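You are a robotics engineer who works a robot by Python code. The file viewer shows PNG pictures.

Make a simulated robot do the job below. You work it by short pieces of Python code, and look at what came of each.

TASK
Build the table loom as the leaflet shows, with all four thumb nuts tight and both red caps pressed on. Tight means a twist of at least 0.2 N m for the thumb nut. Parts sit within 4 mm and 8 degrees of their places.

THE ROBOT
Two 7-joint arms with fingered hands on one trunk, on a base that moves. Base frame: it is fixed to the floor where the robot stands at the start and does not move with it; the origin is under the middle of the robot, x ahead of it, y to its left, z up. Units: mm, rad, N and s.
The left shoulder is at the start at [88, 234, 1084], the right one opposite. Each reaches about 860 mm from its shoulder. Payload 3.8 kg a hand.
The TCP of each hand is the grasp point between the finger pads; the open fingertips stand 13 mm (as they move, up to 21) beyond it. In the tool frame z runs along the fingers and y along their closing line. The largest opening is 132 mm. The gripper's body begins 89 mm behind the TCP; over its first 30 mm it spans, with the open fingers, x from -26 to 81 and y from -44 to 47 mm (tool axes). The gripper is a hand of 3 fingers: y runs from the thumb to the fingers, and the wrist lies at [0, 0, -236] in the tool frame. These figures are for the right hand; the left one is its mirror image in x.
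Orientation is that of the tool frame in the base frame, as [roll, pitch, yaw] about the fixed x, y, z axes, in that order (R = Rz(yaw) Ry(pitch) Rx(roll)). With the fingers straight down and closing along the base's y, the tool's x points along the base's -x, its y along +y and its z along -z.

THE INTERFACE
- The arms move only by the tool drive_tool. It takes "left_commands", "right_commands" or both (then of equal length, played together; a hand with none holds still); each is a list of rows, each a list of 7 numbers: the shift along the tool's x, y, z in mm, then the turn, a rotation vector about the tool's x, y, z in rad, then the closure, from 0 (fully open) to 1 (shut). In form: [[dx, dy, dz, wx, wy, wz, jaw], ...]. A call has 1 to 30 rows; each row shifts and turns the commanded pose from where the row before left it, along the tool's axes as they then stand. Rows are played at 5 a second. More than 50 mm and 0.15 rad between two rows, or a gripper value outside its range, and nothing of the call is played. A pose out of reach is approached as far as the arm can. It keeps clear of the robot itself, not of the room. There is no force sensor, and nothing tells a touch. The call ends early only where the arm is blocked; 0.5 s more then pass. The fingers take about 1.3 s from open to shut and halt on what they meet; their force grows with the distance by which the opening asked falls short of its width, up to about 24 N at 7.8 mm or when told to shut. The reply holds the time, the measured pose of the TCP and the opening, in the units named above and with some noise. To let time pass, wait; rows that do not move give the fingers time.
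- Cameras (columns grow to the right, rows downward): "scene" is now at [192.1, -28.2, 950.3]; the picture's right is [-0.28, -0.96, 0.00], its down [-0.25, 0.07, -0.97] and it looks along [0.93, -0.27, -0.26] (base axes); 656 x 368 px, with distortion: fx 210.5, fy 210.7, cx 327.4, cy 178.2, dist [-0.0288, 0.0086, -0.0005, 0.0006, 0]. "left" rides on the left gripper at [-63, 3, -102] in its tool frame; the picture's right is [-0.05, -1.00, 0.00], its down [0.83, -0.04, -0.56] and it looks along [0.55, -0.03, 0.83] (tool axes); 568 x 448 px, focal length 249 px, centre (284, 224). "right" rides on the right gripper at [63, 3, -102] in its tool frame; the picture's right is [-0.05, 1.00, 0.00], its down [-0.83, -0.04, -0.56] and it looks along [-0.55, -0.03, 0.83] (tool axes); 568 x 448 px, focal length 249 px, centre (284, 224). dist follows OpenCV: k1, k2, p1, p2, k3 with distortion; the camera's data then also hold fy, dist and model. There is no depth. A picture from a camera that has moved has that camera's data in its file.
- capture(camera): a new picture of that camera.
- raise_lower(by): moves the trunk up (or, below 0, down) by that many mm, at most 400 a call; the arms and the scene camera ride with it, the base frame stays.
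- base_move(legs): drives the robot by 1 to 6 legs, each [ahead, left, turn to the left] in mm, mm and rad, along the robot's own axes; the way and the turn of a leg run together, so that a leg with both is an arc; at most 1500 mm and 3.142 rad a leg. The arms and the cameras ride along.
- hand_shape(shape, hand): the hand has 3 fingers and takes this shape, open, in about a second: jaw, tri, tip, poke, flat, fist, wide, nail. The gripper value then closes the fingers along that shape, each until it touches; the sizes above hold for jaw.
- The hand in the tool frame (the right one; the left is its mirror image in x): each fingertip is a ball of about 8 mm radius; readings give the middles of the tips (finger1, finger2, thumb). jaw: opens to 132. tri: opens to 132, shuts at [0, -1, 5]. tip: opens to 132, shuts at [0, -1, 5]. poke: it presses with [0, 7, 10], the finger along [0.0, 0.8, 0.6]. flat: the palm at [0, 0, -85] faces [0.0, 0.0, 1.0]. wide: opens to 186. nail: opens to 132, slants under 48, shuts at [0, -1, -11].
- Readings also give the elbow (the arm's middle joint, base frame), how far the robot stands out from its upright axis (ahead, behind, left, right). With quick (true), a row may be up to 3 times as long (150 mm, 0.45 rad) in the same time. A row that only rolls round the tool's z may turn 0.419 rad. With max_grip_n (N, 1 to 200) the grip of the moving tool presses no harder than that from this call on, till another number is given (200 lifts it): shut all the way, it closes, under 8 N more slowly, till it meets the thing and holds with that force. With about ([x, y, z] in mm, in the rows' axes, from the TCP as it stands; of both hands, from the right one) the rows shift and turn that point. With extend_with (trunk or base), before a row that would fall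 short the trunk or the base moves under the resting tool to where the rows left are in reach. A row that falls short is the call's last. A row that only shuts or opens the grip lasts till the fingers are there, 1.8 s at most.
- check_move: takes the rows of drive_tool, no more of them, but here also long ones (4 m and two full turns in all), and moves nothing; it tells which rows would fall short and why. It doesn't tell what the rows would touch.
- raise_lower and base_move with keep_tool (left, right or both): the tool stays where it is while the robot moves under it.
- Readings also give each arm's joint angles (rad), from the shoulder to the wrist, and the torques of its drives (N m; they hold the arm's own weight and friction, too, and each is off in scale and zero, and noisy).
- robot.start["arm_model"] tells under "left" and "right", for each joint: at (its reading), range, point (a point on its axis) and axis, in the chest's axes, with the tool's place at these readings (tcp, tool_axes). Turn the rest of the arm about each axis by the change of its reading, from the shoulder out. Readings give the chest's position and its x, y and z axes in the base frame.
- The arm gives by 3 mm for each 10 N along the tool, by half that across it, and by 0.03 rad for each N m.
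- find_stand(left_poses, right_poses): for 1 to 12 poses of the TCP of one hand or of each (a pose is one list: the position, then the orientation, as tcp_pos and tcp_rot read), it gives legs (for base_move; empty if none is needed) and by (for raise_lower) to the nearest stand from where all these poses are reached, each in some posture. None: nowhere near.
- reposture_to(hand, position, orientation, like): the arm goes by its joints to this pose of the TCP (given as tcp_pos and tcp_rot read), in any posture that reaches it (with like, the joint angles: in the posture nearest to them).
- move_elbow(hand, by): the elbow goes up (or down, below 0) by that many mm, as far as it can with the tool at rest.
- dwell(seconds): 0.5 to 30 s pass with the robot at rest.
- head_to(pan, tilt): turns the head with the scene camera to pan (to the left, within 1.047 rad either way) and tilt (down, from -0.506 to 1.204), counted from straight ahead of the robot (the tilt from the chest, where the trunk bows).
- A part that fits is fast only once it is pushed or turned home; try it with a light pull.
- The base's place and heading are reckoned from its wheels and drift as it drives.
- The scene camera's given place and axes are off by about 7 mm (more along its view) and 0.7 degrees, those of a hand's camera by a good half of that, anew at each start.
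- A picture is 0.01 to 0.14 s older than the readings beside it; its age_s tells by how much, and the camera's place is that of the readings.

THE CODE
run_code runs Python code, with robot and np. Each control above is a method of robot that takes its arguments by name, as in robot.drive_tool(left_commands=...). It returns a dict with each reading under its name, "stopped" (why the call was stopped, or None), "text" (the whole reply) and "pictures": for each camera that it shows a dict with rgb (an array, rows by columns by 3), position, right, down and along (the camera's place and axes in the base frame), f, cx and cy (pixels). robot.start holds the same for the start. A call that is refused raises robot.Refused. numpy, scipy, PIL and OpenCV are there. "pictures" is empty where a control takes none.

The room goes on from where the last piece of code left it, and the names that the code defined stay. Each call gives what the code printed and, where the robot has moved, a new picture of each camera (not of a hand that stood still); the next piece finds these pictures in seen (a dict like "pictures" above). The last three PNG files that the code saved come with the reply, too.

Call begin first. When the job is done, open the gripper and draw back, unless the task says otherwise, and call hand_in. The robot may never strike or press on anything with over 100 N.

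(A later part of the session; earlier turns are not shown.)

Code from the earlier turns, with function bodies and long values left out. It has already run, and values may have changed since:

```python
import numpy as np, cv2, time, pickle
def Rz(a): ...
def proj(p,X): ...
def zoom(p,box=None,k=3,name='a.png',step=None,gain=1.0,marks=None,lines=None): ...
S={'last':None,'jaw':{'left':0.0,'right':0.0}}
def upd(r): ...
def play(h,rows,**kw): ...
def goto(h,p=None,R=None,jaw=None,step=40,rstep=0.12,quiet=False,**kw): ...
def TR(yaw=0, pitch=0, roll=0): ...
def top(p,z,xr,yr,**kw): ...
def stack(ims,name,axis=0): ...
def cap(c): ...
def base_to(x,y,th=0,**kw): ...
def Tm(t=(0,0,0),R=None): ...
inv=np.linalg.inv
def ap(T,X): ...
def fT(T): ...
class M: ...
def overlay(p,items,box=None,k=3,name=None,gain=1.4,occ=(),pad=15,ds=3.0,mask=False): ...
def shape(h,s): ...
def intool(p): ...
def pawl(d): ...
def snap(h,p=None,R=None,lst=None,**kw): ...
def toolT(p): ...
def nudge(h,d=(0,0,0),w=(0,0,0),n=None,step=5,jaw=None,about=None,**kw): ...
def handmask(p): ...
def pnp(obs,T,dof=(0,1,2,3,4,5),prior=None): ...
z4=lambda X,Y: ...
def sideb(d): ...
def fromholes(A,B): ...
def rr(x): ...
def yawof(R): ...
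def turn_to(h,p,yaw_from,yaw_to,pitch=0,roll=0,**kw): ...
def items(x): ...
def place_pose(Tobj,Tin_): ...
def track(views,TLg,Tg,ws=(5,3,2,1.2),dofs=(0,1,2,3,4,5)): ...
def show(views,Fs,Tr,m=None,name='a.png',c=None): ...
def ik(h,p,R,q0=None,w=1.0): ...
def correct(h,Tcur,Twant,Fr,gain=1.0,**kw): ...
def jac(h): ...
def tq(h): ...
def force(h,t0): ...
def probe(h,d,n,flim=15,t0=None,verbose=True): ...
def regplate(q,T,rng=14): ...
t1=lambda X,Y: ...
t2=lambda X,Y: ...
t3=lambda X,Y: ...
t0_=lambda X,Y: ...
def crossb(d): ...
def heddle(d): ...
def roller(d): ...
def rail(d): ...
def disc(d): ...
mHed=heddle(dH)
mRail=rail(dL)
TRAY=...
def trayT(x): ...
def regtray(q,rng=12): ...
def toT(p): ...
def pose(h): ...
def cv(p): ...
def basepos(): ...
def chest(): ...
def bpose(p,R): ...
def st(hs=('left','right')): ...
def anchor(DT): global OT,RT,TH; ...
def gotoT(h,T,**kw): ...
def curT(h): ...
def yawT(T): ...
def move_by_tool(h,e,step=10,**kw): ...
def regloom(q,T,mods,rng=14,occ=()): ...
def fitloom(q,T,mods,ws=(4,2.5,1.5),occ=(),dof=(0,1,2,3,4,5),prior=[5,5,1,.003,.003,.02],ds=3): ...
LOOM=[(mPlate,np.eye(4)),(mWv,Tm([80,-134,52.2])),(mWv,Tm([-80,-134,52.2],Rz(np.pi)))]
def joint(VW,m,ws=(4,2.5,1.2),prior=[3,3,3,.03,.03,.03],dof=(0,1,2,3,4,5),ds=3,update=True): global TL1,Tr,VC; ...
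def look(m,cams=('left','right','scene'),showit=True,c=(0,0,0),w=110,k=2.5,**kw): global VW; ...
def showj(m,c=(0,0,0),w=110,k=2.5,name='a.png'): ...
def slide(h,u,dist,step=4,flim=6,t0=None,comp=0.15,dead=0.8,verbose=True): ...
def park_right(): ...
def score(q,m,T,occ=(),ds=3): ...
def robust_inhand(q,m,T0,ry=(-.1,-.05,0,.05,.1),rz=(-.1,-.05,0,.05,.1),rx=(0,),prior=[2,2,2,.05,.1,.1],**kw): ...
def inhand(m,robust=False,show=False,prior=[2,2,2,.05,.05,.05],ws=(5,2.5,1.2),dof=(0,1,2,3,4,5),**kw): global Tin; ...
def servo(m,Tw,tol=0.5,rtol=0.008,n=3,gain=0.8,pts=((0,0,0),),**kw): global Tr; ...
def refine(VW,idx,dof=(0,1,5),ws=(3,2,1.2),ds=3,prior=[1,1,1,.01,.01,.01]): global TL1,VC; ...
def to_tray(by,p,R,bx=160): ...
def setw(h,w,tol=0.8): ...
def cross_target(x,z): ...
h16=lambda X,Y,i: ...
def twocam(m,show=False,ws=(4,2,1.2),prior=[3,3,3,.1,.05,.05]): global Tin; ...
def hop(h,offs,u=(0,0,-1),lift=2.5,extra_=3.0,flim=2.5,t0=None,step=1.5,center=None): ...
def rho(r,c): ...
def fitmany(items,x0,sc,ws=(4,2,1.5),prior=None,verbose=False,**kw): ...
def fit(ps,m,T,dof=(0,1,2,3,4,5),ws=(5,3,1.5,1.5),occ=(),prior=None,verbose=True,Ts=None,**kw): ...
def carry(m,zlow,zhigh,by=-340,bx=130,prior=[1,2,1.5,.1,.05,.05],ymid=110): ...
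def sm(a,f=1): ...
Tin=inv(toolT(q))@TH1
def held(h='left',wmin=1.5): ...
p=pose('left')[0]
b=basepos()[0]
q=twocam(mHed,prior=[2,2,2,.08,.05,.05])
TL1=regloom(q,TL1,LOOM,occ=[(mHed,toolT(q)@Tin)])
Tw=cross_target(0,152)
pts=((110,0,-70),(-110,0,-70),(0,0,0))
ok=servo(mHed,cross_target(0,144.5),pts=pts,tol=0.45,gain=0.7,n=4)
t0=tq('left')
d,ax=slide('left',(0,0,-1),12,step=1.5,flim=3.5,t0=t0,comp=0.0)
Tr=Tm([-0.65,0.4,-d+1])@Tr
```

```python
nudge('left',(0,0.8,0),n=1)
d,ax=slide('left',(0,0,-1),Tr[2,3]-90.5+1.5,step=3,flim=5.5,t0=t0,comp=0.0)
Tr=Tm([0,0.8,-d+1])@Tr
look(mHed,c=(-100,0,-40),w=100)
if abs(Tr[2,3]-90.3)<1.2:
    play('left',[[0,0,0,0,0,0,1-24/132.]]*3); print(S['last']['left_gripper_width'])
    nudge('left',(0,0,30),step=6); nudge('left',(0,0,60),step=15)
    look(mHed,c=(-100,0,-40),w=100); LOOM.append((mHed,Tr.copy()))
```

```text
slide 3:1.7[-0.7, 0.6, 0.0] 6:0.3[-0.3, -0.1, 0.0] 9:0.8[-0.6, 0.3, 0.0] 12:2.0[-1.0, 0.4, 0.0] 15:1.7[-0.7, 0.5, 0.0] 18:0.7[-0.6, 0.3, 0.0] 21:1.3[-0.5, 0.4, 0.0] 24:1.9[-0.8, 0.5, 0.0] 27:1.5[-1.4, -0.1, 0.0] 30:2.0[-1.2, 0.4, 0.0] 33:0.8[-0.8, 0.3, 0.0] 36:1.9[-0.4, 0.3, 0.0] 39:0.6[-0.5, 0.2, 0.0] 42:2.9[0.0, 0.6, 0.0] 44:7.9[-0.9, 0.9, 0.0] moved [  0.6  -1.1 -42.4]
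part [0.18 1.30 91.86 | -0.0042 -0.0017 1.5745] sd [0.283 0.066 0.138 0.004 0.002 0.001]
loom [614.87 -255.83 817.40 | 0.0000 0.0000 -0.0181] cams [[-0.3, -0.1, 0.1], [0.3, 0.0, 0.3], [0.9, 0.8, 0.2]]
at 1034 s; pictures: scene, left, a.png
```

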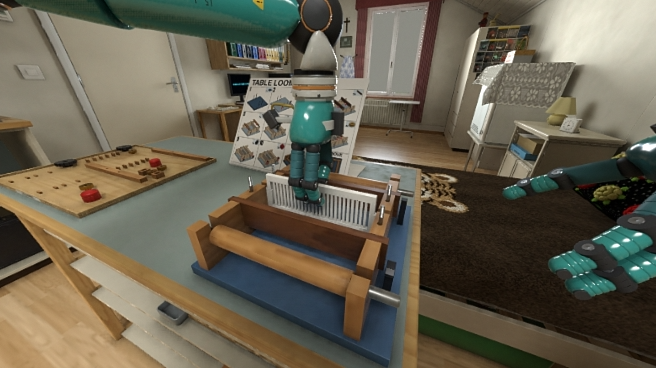

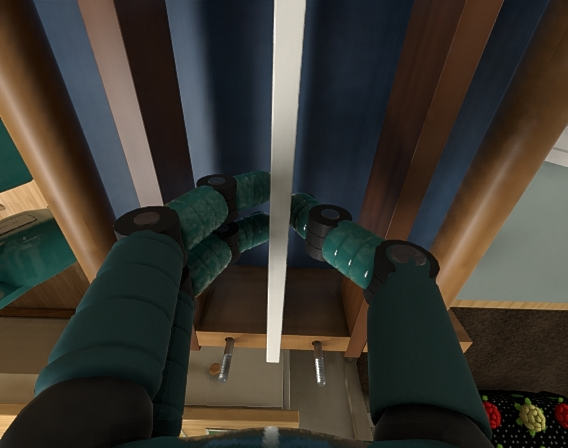

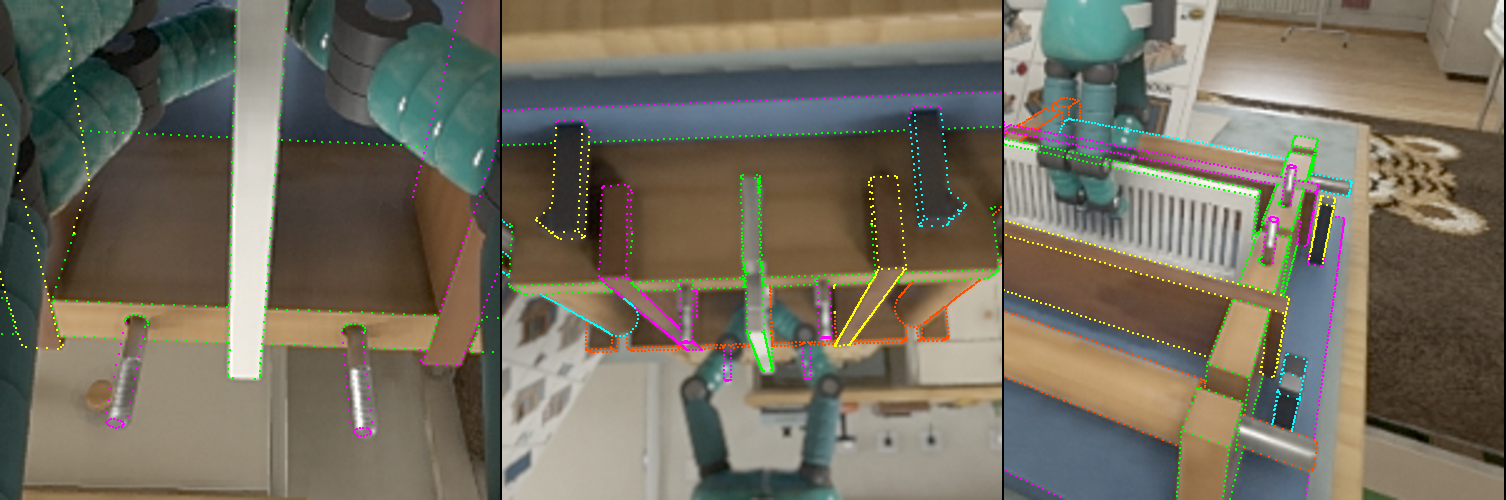

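```python
nudge('left',(0,0,0.8),n=1)
play('left',[[0,0,0,0,0,0,1-24/132.]]*3); print(S['last']['left_gripper_width'])
nudge('left',(0,0,30),step=6); nudge('left',(0,0,60),step=15)
look(mHed,c=(-100,0,-40),w=100); LOOM.append((mHed,Tr.copy()))
v=VC[1]; c=proj(v,ap(TL1,[0,-119,45])); zoom(v,np.r_[c-45,c+45],8,'b.png',gain=1.7)
```

```text
23.0
part [0.33 1.43 92.00 | -0.0067 -0.0036 1.5739] sd [0.301 0.068 0.127 0.005 0.002 0.001]
loom [615.16 -255.91 817.40 | 0.0000 0.0000 -0.0175] cams [[-0.3, -0.0, 0.8], [0.4, -0.1, 0.2], [1.2, 0.5, 0.1]]
at 1039 s; pictures: scene, left, a.png, b.png
```

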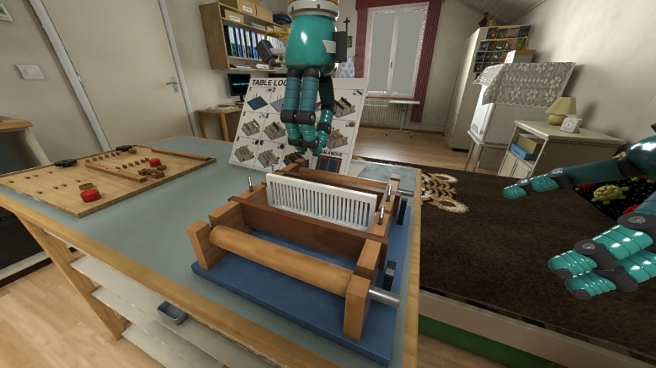

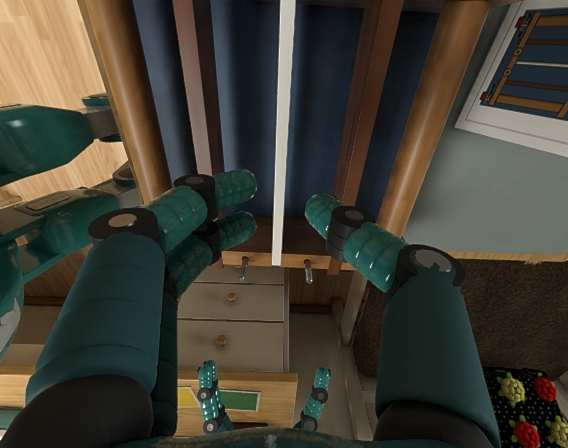

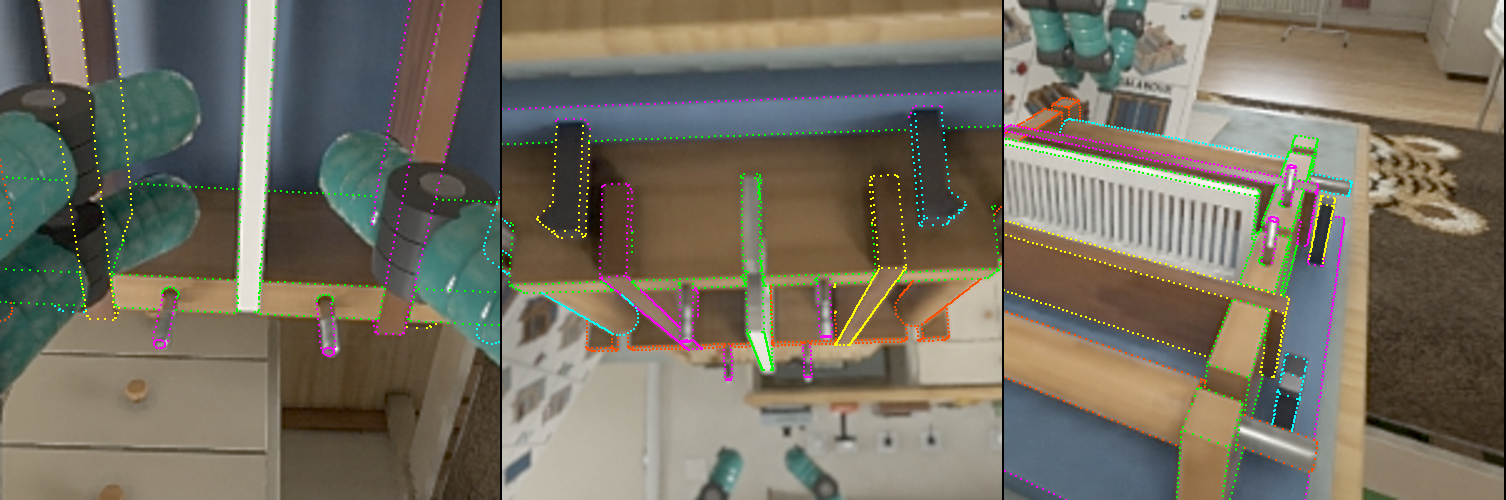

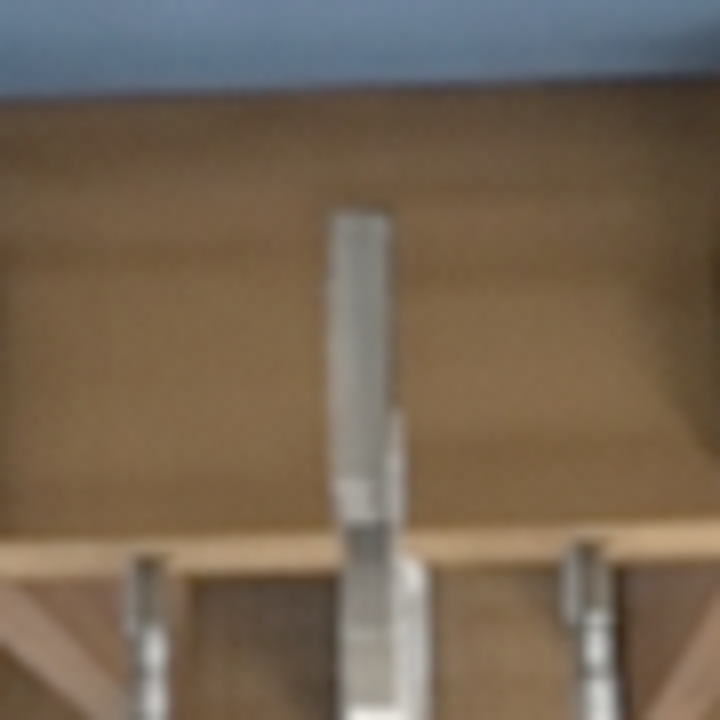

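```python
park_right(); goto('left',[600,pose('left')[0][1],990],TR(np.pi/2),quiet=True); setw('left',70)
upd(robot.head_to(pan=0.4,tilt=0.45))
q=to_tray(170,[690,430,920],TR(np.pi/2),bx=158)
V=[]; snap('left',lst=V)
print(ik('left',[800,400,880],TR(np.pi/2)), ik('left',[803,400,817],TR(np.pi/2)))
snap('left',[770,430,890],TR(np.pi/2,0.15),V)
TRf0=fit(V,mRail,TRAY['rf'][1],dof=(0,1,5),prior=[3,3,1,.01,.01,.02]); TRn0=fit(V[0],mRail,TRAY['rn'][1],dof=(0,1,5),prior=[3,3,1,.01,.01,.02])
overlay(V[1],[(mRail,TRf0)],box=(100,0,468,400),k=3,name='a.png')
top(V[1],815,(760,850),(330,560),k=5,name='b.png'); st('left')
```

```text
setw 69.6 [[-12.5, 42.8, 5.9], [12.1, 42.0, 5.7], [-0.6, -43.8, 3.8]]
base (array([156.864, 173.464]), np.float64(0.006965009878168504)) 
goto left [690.  429.9 926.2] err [ 0.  -0.1  6.2] [ 0.003 -0.002 -0.001] w 69.6
tray [ 0.596 -0.885 -0.002]
(array([ 1.54,  0.37, -1.32,  0.19, -1.54,  1.43,  0.11]), 4.5) (array([ 1.46,  0.34, -1.42,  0.19, -1.46,  1.3 ,  0.11]), 15.8)
fit [803.34 397.42 817.30 | 0.0000 0.0000 1.5982] n 779 inl 0.62 sd [0.134 0.039 0.   ]
fit [618.11 424.10 817.43 | 0.0000 0.0000 1.5811] n 326 inl 0.98 sd [0.159 0.037 0.001]
left [770.8 429.8 888.7] x [-0.    -1.     0.006] z [ 0.149 -0.006 -0.989] w 69.7 jaw q [1.389, 0.812, -1.243, 1.065, -1.695, 1.318, 0.532] elb [ 464.  553. 1156.]
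t 1053.9 base [156.7 173.4] 0.009 trunk [-483.0, -1.0]
at 1054 s; pictures: scene, right, left, a.png, b.png
```

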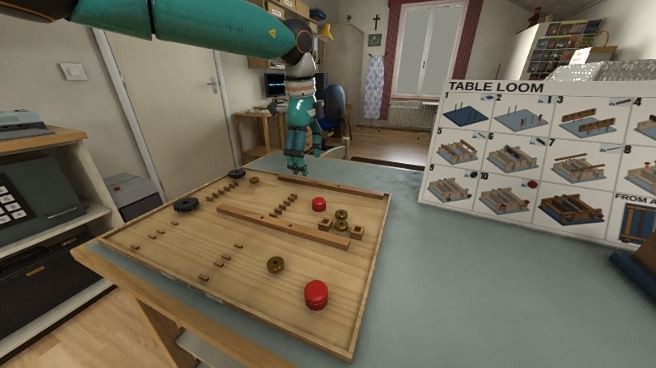

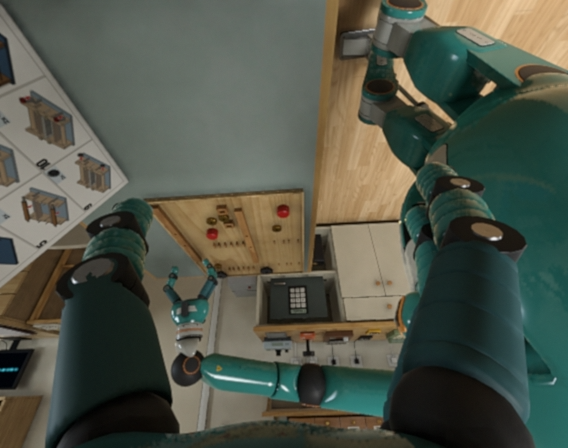

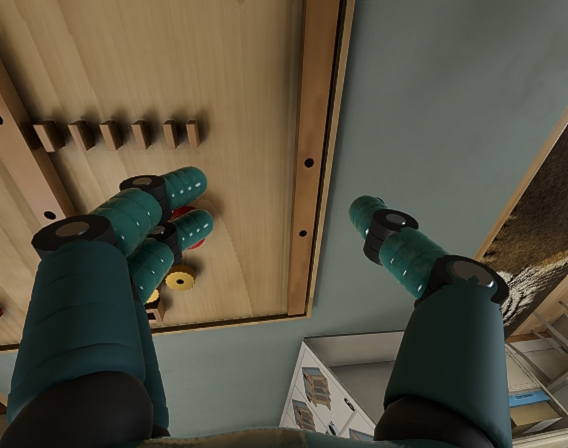

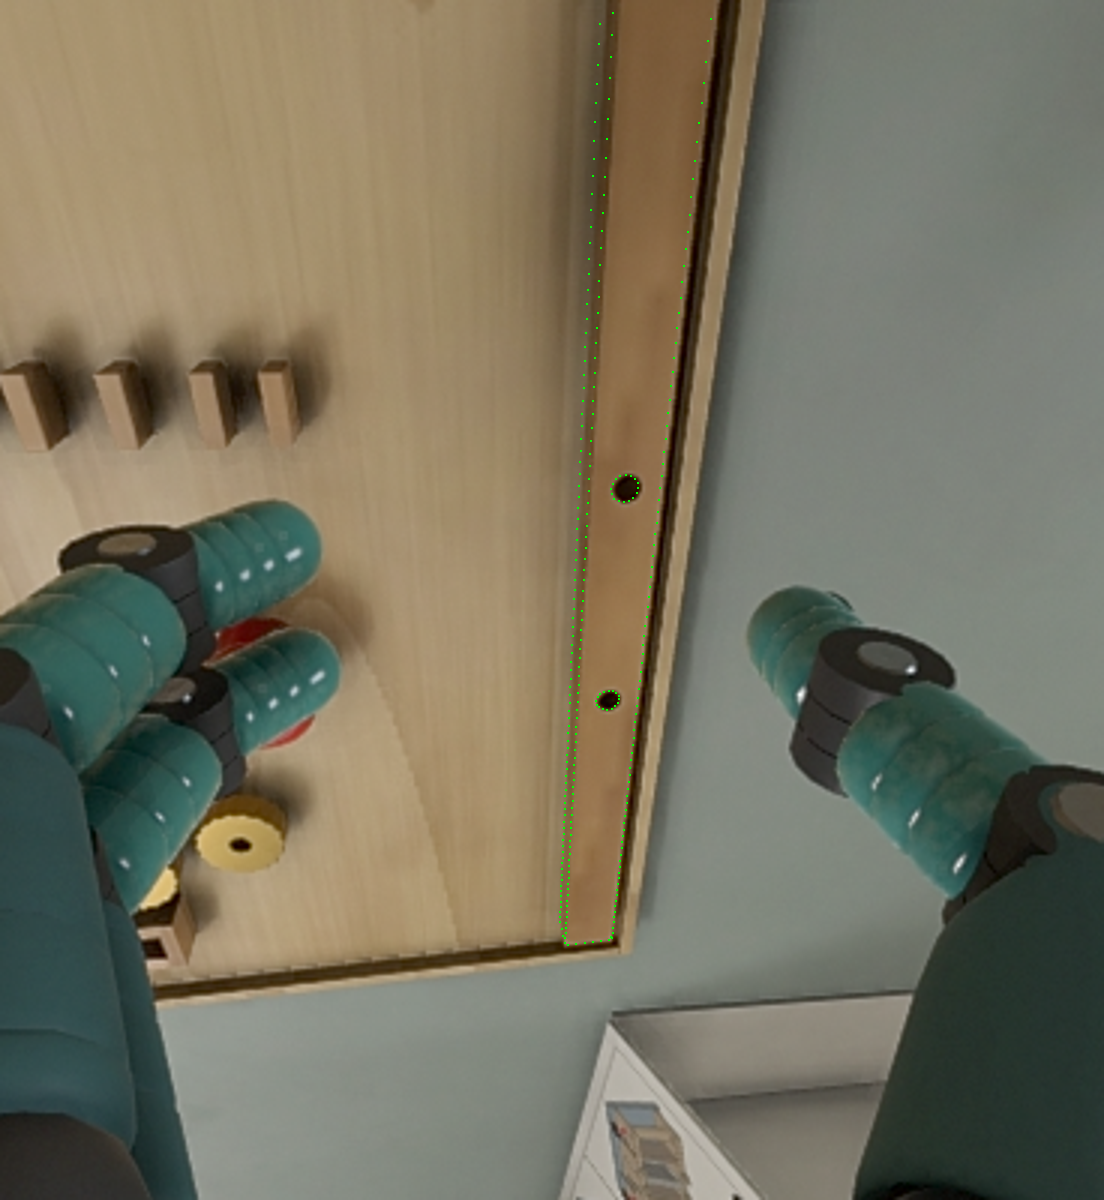

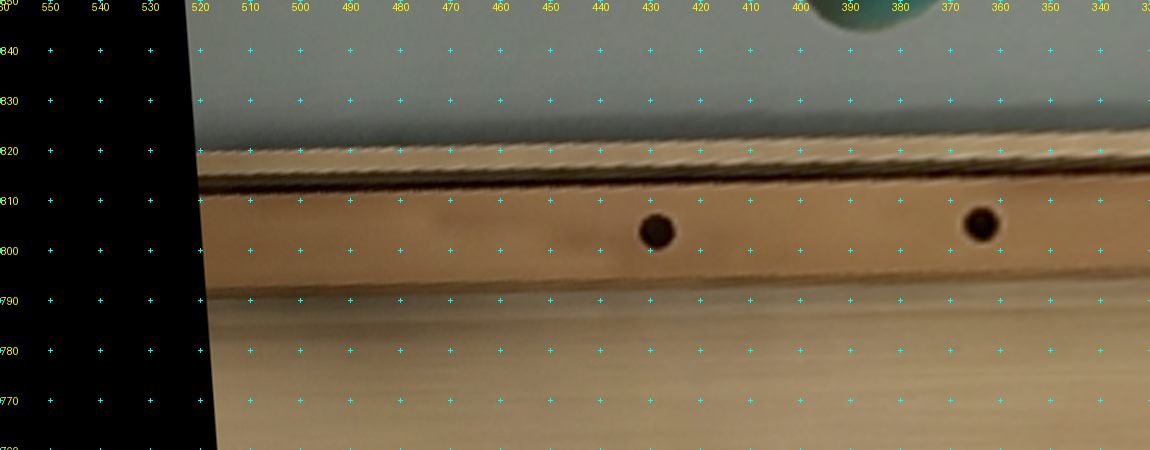

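```python
def hole_fit(q,T,dof=(0,1,5)):
    return fit(q,mRail,T,dof=dof,prior=[3,3,1,.01,.01,.02])
TRf0=hole_fit(V[1],TRf0)
yaw=yawT(TRf0); Rg=TR(yaw,0.2); c=TRf0[:3,3].copy(); c[2]=816.8; pg=c-Rg[:,2]*4.3
print(ik('left',pg,Rg))
setw('left',27)
q=snap('left',pg+[0,0,25],Rg,step=15); TRf0=hole_fit(q,TRf0,(1,5))
tp=ap(toolT(q),q['tips']); print(tp); mid=(tp[:2].mean(0)+tp[2])/2
nudge('left',(TRf0[0,3]-mid[0],TRf0[1,3]-mid[1],-(mid[2]-824)),step=6)
t0=tq('left'); slide('left',(0,0,-1),10,step=1.25,flim=3.5,t0=t0,comp=0)
q=snap('left'); print(ap(toolT(q),q['tips'])); st('left')
overlay(q,[(mRail,TRf0)],box=(150,100,420,330),k=4,name='a.png')
```

```text
fit [803.84 397.48 817.30 | 0.0000 0.0000 1.5932] n 446 inl 1.00 sd [0.134 0.032 0.   ]
(array([ 1.36,  0.59, -1.27,  0.77, -1.75,  1.17,  0.48]), 0.0)
setw 27.0 [[-11.3, 20.7, 5.1], [11.8, 22.1, 5.3], [0.5, -21.9, 4.9]]
fit [804.16 397.49 817.30 | 0.0000 0.0000 1.5931] n 338 inl 0.91 sd [0.034 0.001]
[[784.102 410.628 836.438]
 [783.405 387.5   835.931]
 [826.062 399.962 845.363]]
slide 1:-0.0[-0.0, 0.5, 0.0] 2:0.7[-0.4, 0.7, 0.0] 4:0.0[0.0, 0.5, 0.0] 5:1.4[-0.1, 0.6, 0.0] 6:3.6[-0.5, -0.6, 0.0] moved [-0.7  0.4 -5.6]
[[783.097 408.709 814.711]
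 [782.653 385.388 815.529]
 [825.074 398.066 823.58 ]]
left [802.7 397.3 824.6] x [ 0.028 -1.     0.001] z [ 0.202  0.005 -0.979] w 26.7 jaw q [1.356, 0.599, -1.274, 0.785, -1.758, 1.171, 0.497] elb [ 478.  496. 1124.]
t 1062.6 base [156.7 173.4] 0.009 trunk [-483.0, -1.0]
at 1063 s; pictures: scene, left, a.png
```

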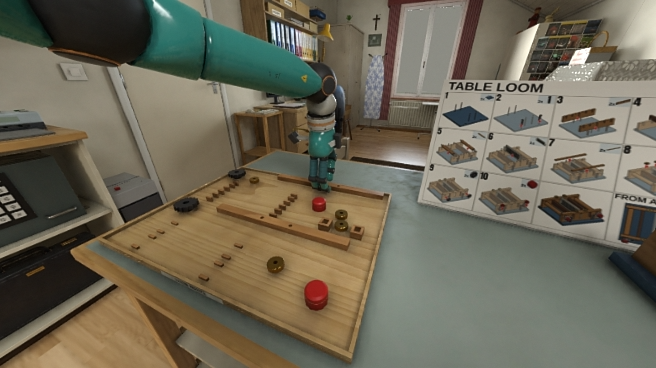

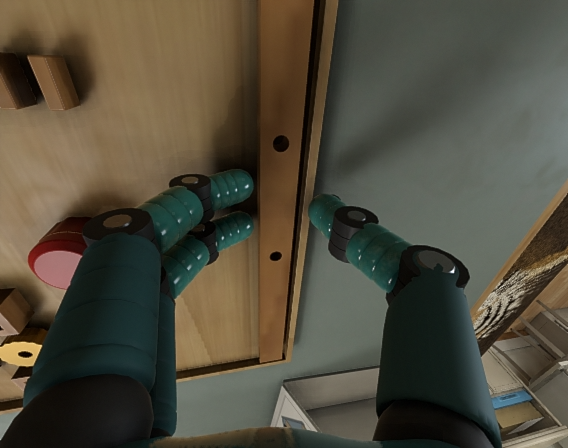

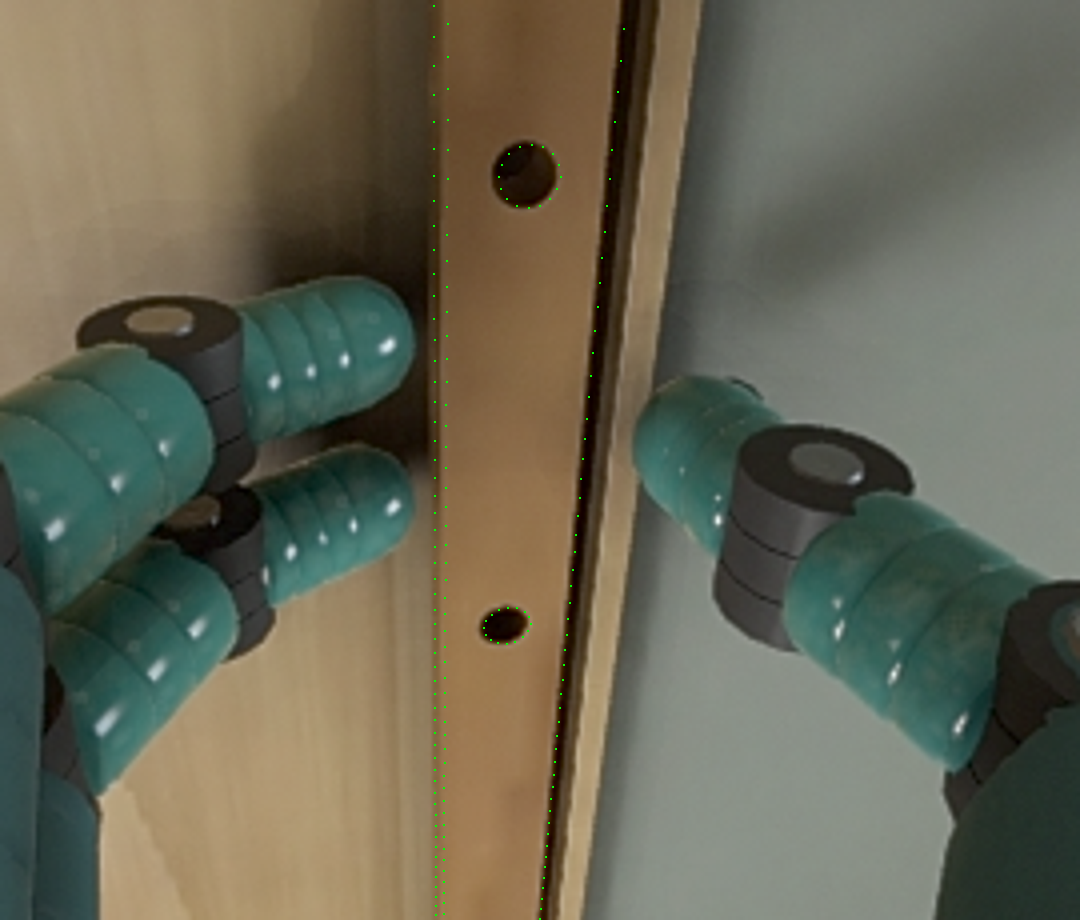

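```python
nudge('left',(0,0,1.0),n=1)
mr=M(); mr.line((-100,0,0),(130,0,0),'i'); mr.line((-100,-4,0),(130,-4,0),'o')
for z in (811,814,817):
    T=fit([V[0],V[1],q],mr,Tm([817,398,z],Rz(1.593)),dof=(1,2,5),prior=[5,5,5,.01,.01,.02],ws=(3,2,1.2),occ=[(mRail,TRf0)])
stack([overlay(v,[(mr,T)],k=3,occ=[(mRail,TRf0)],pad=40) for v in (V[0],V[1],q)],'a.png',1)
```

```text
fit [814.58 397.95 817.19 | 0.0000 0.0000 1.5917] n 374 inl 0.70 sd [0.111 0.292 0.001]
fit [818.91 398.04 811.24 | 0.0000 0.0000 1.5920] n 563 inl 0.42 sd [0.136 0.306 0.001]
fit [818.95 398.04 811.20 | 0.0000 0.0000 1.5922] n 563 inl 0.41 sd [0.137 0.304 0.001]
at 1063 s; pictures: scene, a.png
```

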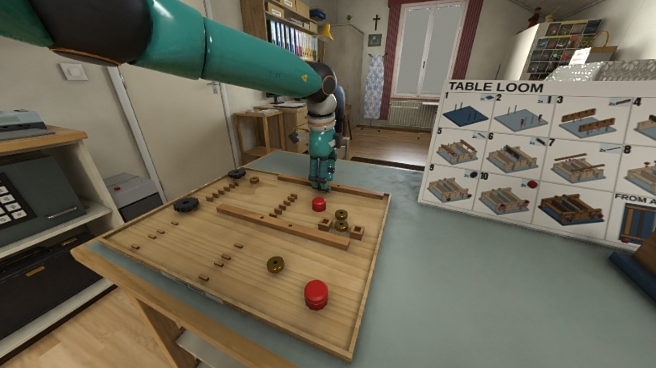

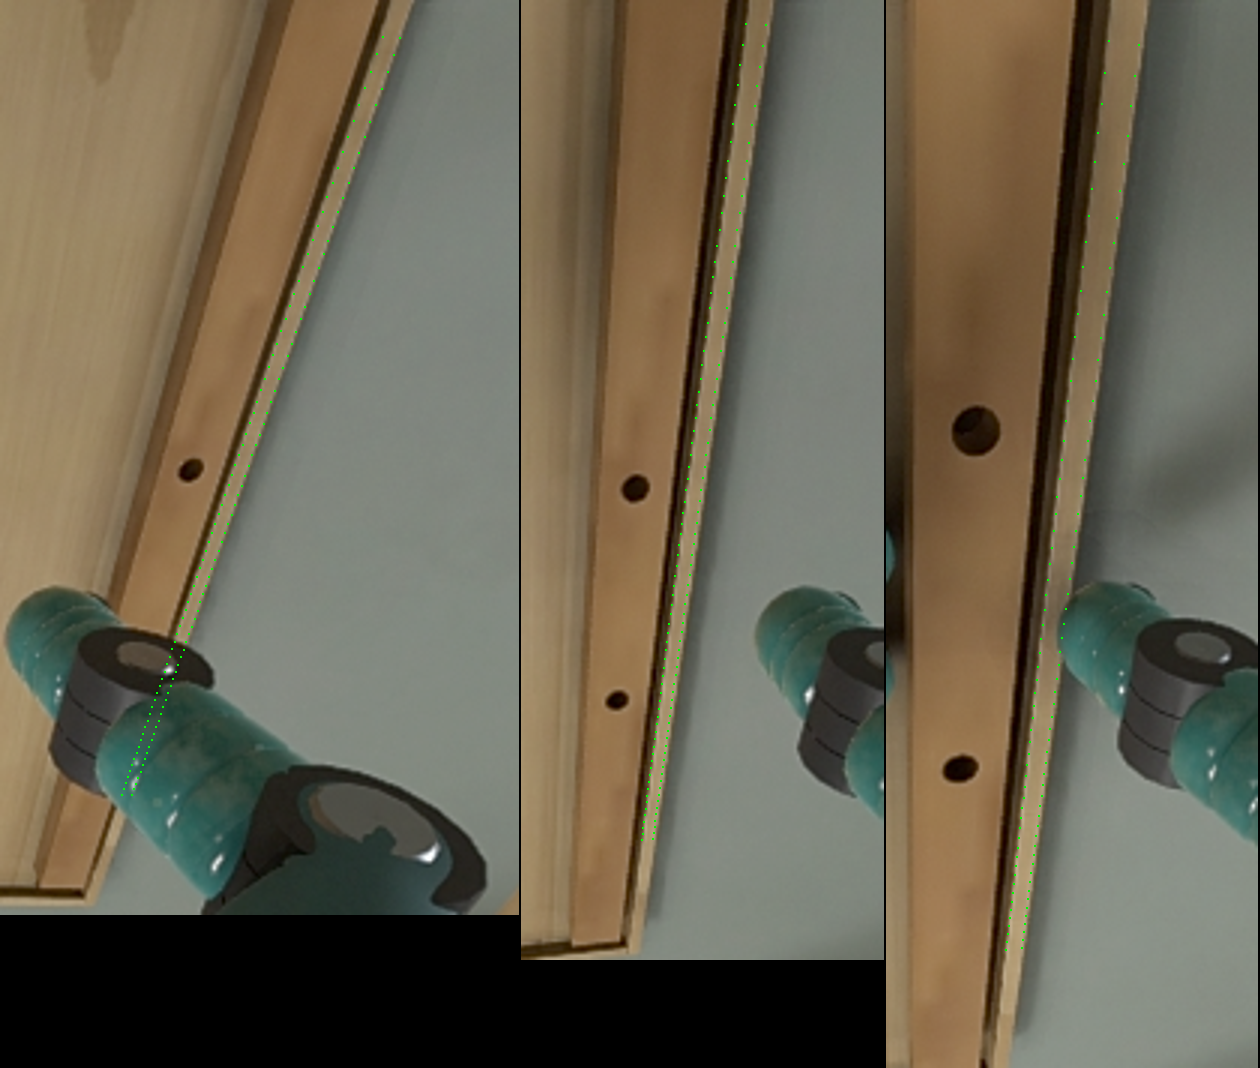

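```python
tp=ap(curT('left'),S['last']['left_fingertips']); fm=tp[:2].mean(0)
nudge('left',w=(0,0.06,0),about=fm,n=1); print(force('left',t0).round(1))
play('left',[[0,0,0,0,0,0,1-20/132.]]*2); print(S['last']['left_gripper_width'],force('left',t0).round(1))
u=Rz(0.022)@[-1,0,0]
slide('left',u,11,step=2.75,flim=4,t0=t0,comp=0)
q=snap('left'); print(ap(toolT(q),q['tips']))
overlay(q,[(mRail,TRf0)],box=(150,100,420,330),k=4,name='a.png')
```

```text
[-0.4  0.2  1.7 -0.1 -0.   0. ]
18.6 [ 0.7  0.2 -0.2 -0.  -0.  -0. ]
slide 3:0.9[-0.0, 1.2, 0.7] 6:1.2[-0.0, 0.1, -0.4] 8:2.7[0.0, -0.1, 2.9] 11:4.1[-0.0, 0.4, 1.0] moved [-9.5 -1.6  0.9]
[[776.656 408.919 814.607]
 [776.575 384.809 815.201]
 [814.579 397.682 820.624]]
at 1068 s; pictures: scene, left, a.png
```

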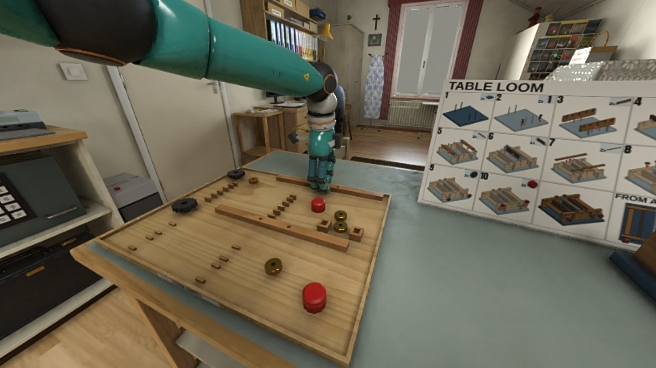

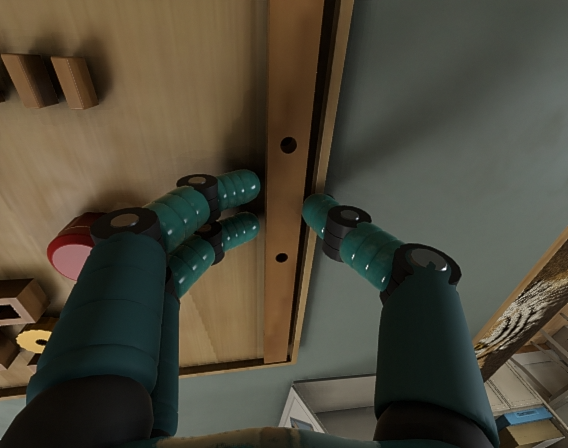

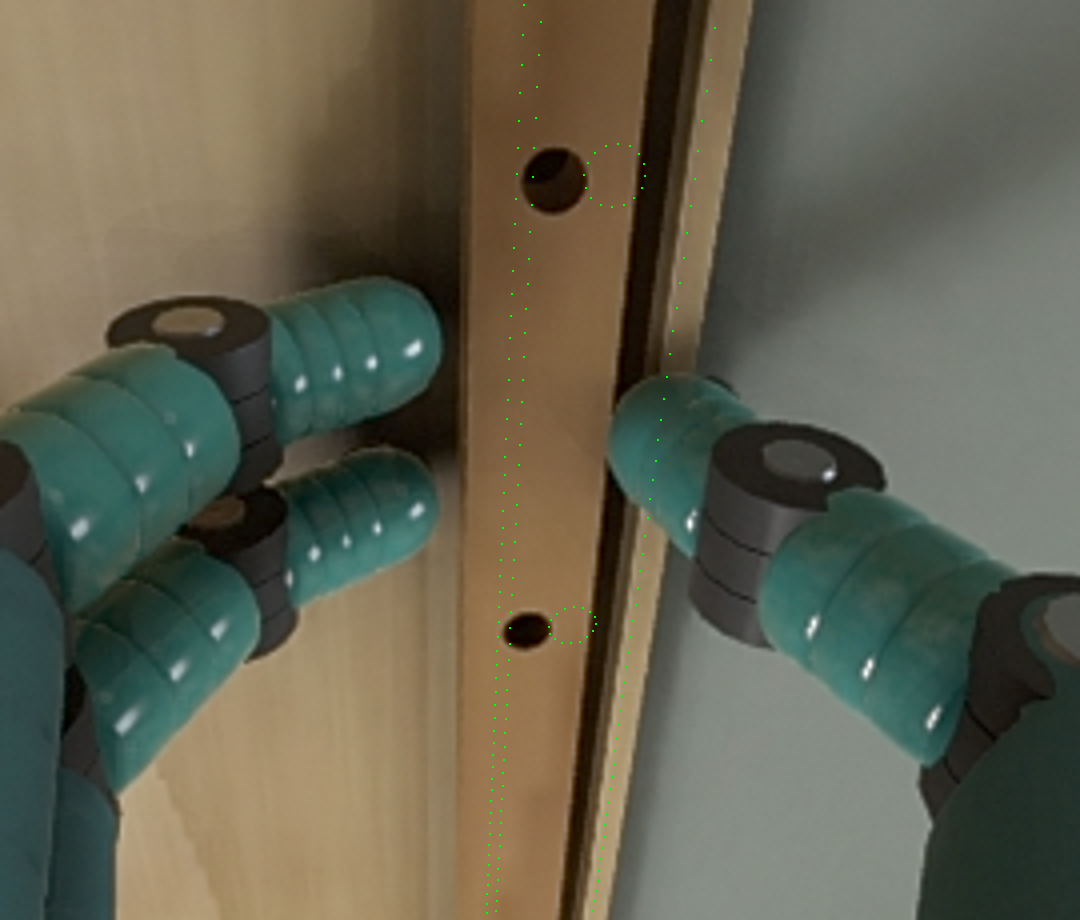

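```python
nudge('left',(0,0,1.5),n=1); print(force('left',t0).round(1))
slide('left',u,9,step=3,flim=3.5,t0=t0,comp=0)
q=snap('left'); print(ap(toolT(q),q['tips']))
overlay(q,[(mRail,TRf0)],box=(150,100,420,330),k=4,name='a.png')
```

```text
[ 3.1 -0.1 -0.7 -0.  -0.  -0. ]
slide 3:2.9[0.0, -0.4, 1.3] 6:4.1[0.0, -0.3, 1.4] moved [-5.7 -1.  -0.2]
[[770.463 408.889 815.422]
 [770.399 384.779 816.036]
 [807.514 397.659 822.604]]
at 1071 s; pictures: scene, left, a.png
```

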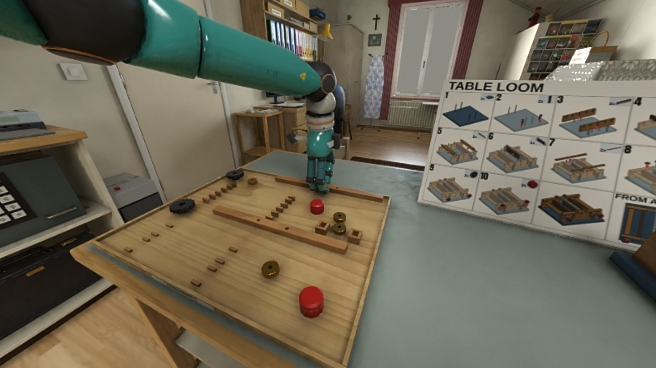

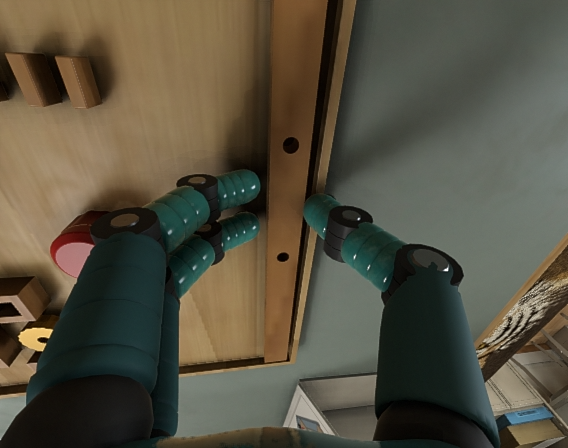

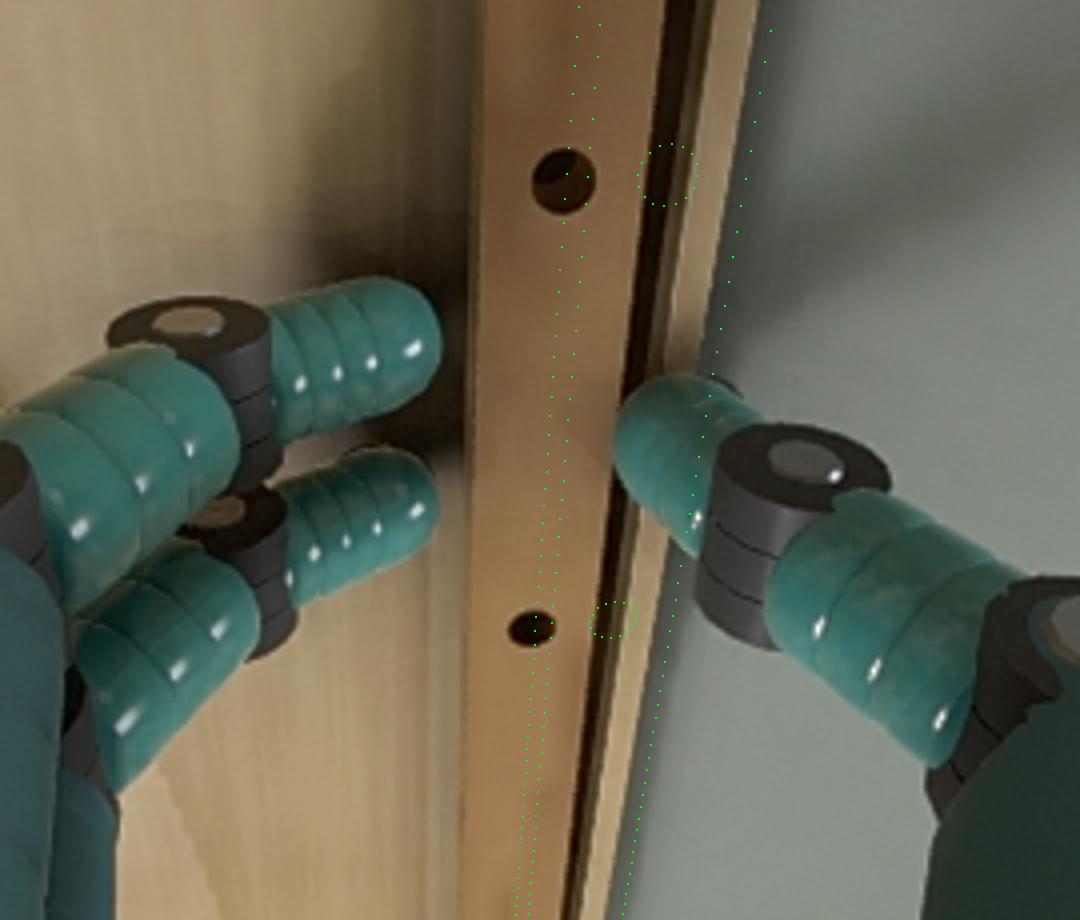

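```python
nudge('left',(1.5,0,0),n=1); print(force('left',t0).round(1)); nudge('left',(0,0,2.0),n=1); print(force('left',t0).round(1))
slide('left',u,8,step=1.6,flim=2.2,t0=t0,comp=0)
q=snap('left'); print(ap(toolT(q),q['tips']))
overlay(q,[(mRail,TRf0)],box=(150,100,420,330),k=4,name='a.png')
s=cap('scene'); c=proj(s,[795,398,820]); zoom(s,np.r_[c-[45,30],c+[45,25]],10,'b.png',gain=1.4)
```

```text
[ 3.5 -0.3  0.5  0.  -0.  -0. ]
[ 0.8  0.8 -1.4 -0.1 -0.   0. ]
slide 2:0.3[0.0, -0.1, -0.2] 3:0.3[-0.0, 0.4, 0.4] 5:0.6[0.0, -0.4, -0.0] 6:0.5[-0.0, 0.0, 0.5] 8:0.5[0.0, -0.1, 0.8] moved [-7.8 -0.1 -0.9]
[[762.763 409.046 818.056]
 [762.724 384.936 818.655]
 [799.8   398.347 824.645]]
at 1075 s; pictures: scene, left, a.png, b.png
```

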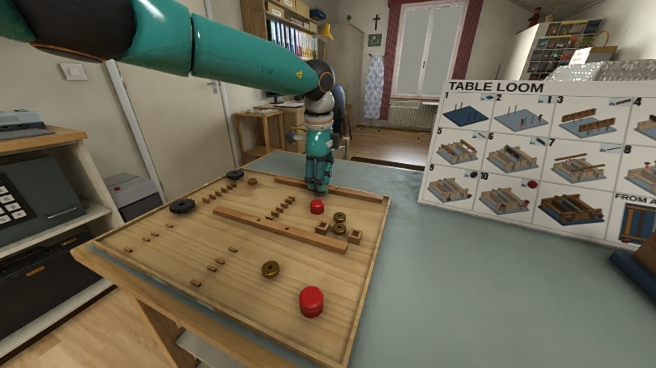

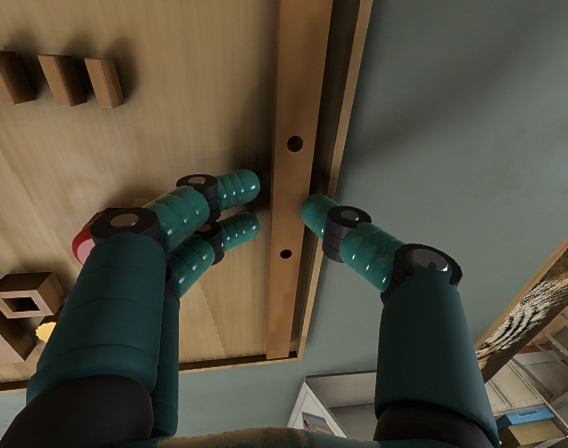

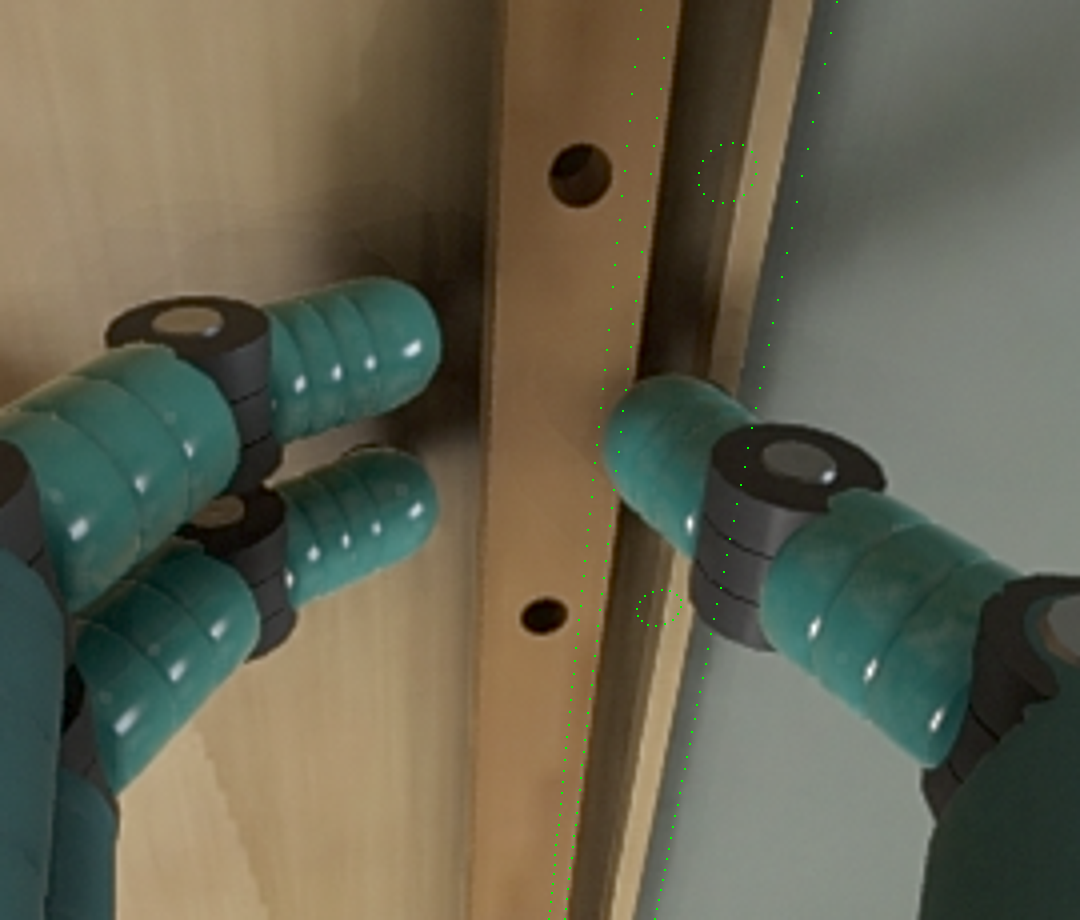

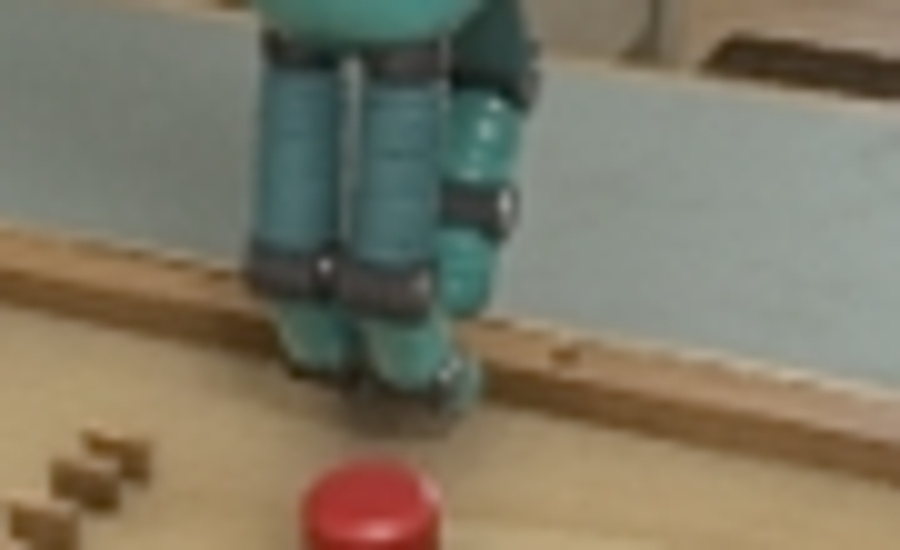

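```python
nudge('left',(-1,0,-1.5),n=1)
slide('left',u,18,step=3,flim=2.5,t0=t0,comp=0)
nudge('left',(2,0,0),n=1); nudge('left',(0,0,25),step=8)
setw('left',50)
q=snap('left',[745,400,880],TR(np.pi/2,0.05))
best=None
for dx in range(-48,-25,3):
    T=Tm([dx,0,0])@TRf0; sc=score(q,mRail,T,ds=6)
    T=fit(q,mRail,T,dof=(0,1,5),prior=[3,5,1,.01,.01,.05],verbose=False,ds=5); sc=score(q,mRail,T,ds=4)
    if best is None or sc>best[0]: best=(sc,T)
TRf1=hole_fit(q,best[1]); TRn1=fit(q,mRail,Tm([-10,0,0])@TRn0,dof=(0,1,5),prior=[5,5,1,.01,.01,.03],ws=(8,4,2,1.5))
overlay(q,[(mRail,TRf1),(mRail,TRn1)],box=(0,0,568,448),k=2,name='a.png')
```

```text
slide 3:0.8[-0.0, 0.7, -0.9] 6:0.8[0.0, -0.3, 0.2] 9:0.9[0.0, -0.2, 0.9] 12:0.7[-0.0, 0.6, 1.3] 15:0.7[0.0, -0.2, 0.8] 18:0.8[0.0, -0.2, 0.2] moved [-18.7  -0.3  -1.6]
setw 49.7 [[-12.2, 33.3, 4.5], [11.8, 33.4, 5.2], [0.5, -34.2, 4.2]]
fit [765.90 395.31 817.30 | 0.0000 0.0000 1.5847] n 402 inl 0.99 sd [0.12  0.032 0.001]
fit [609.63 424.64 817.43 | 0.0000 0.0000 1.5760] n 189 inl 0.98 sd [0.099 0.039 0.001]
at 1084 s; pictures: scene, left, a.png
```

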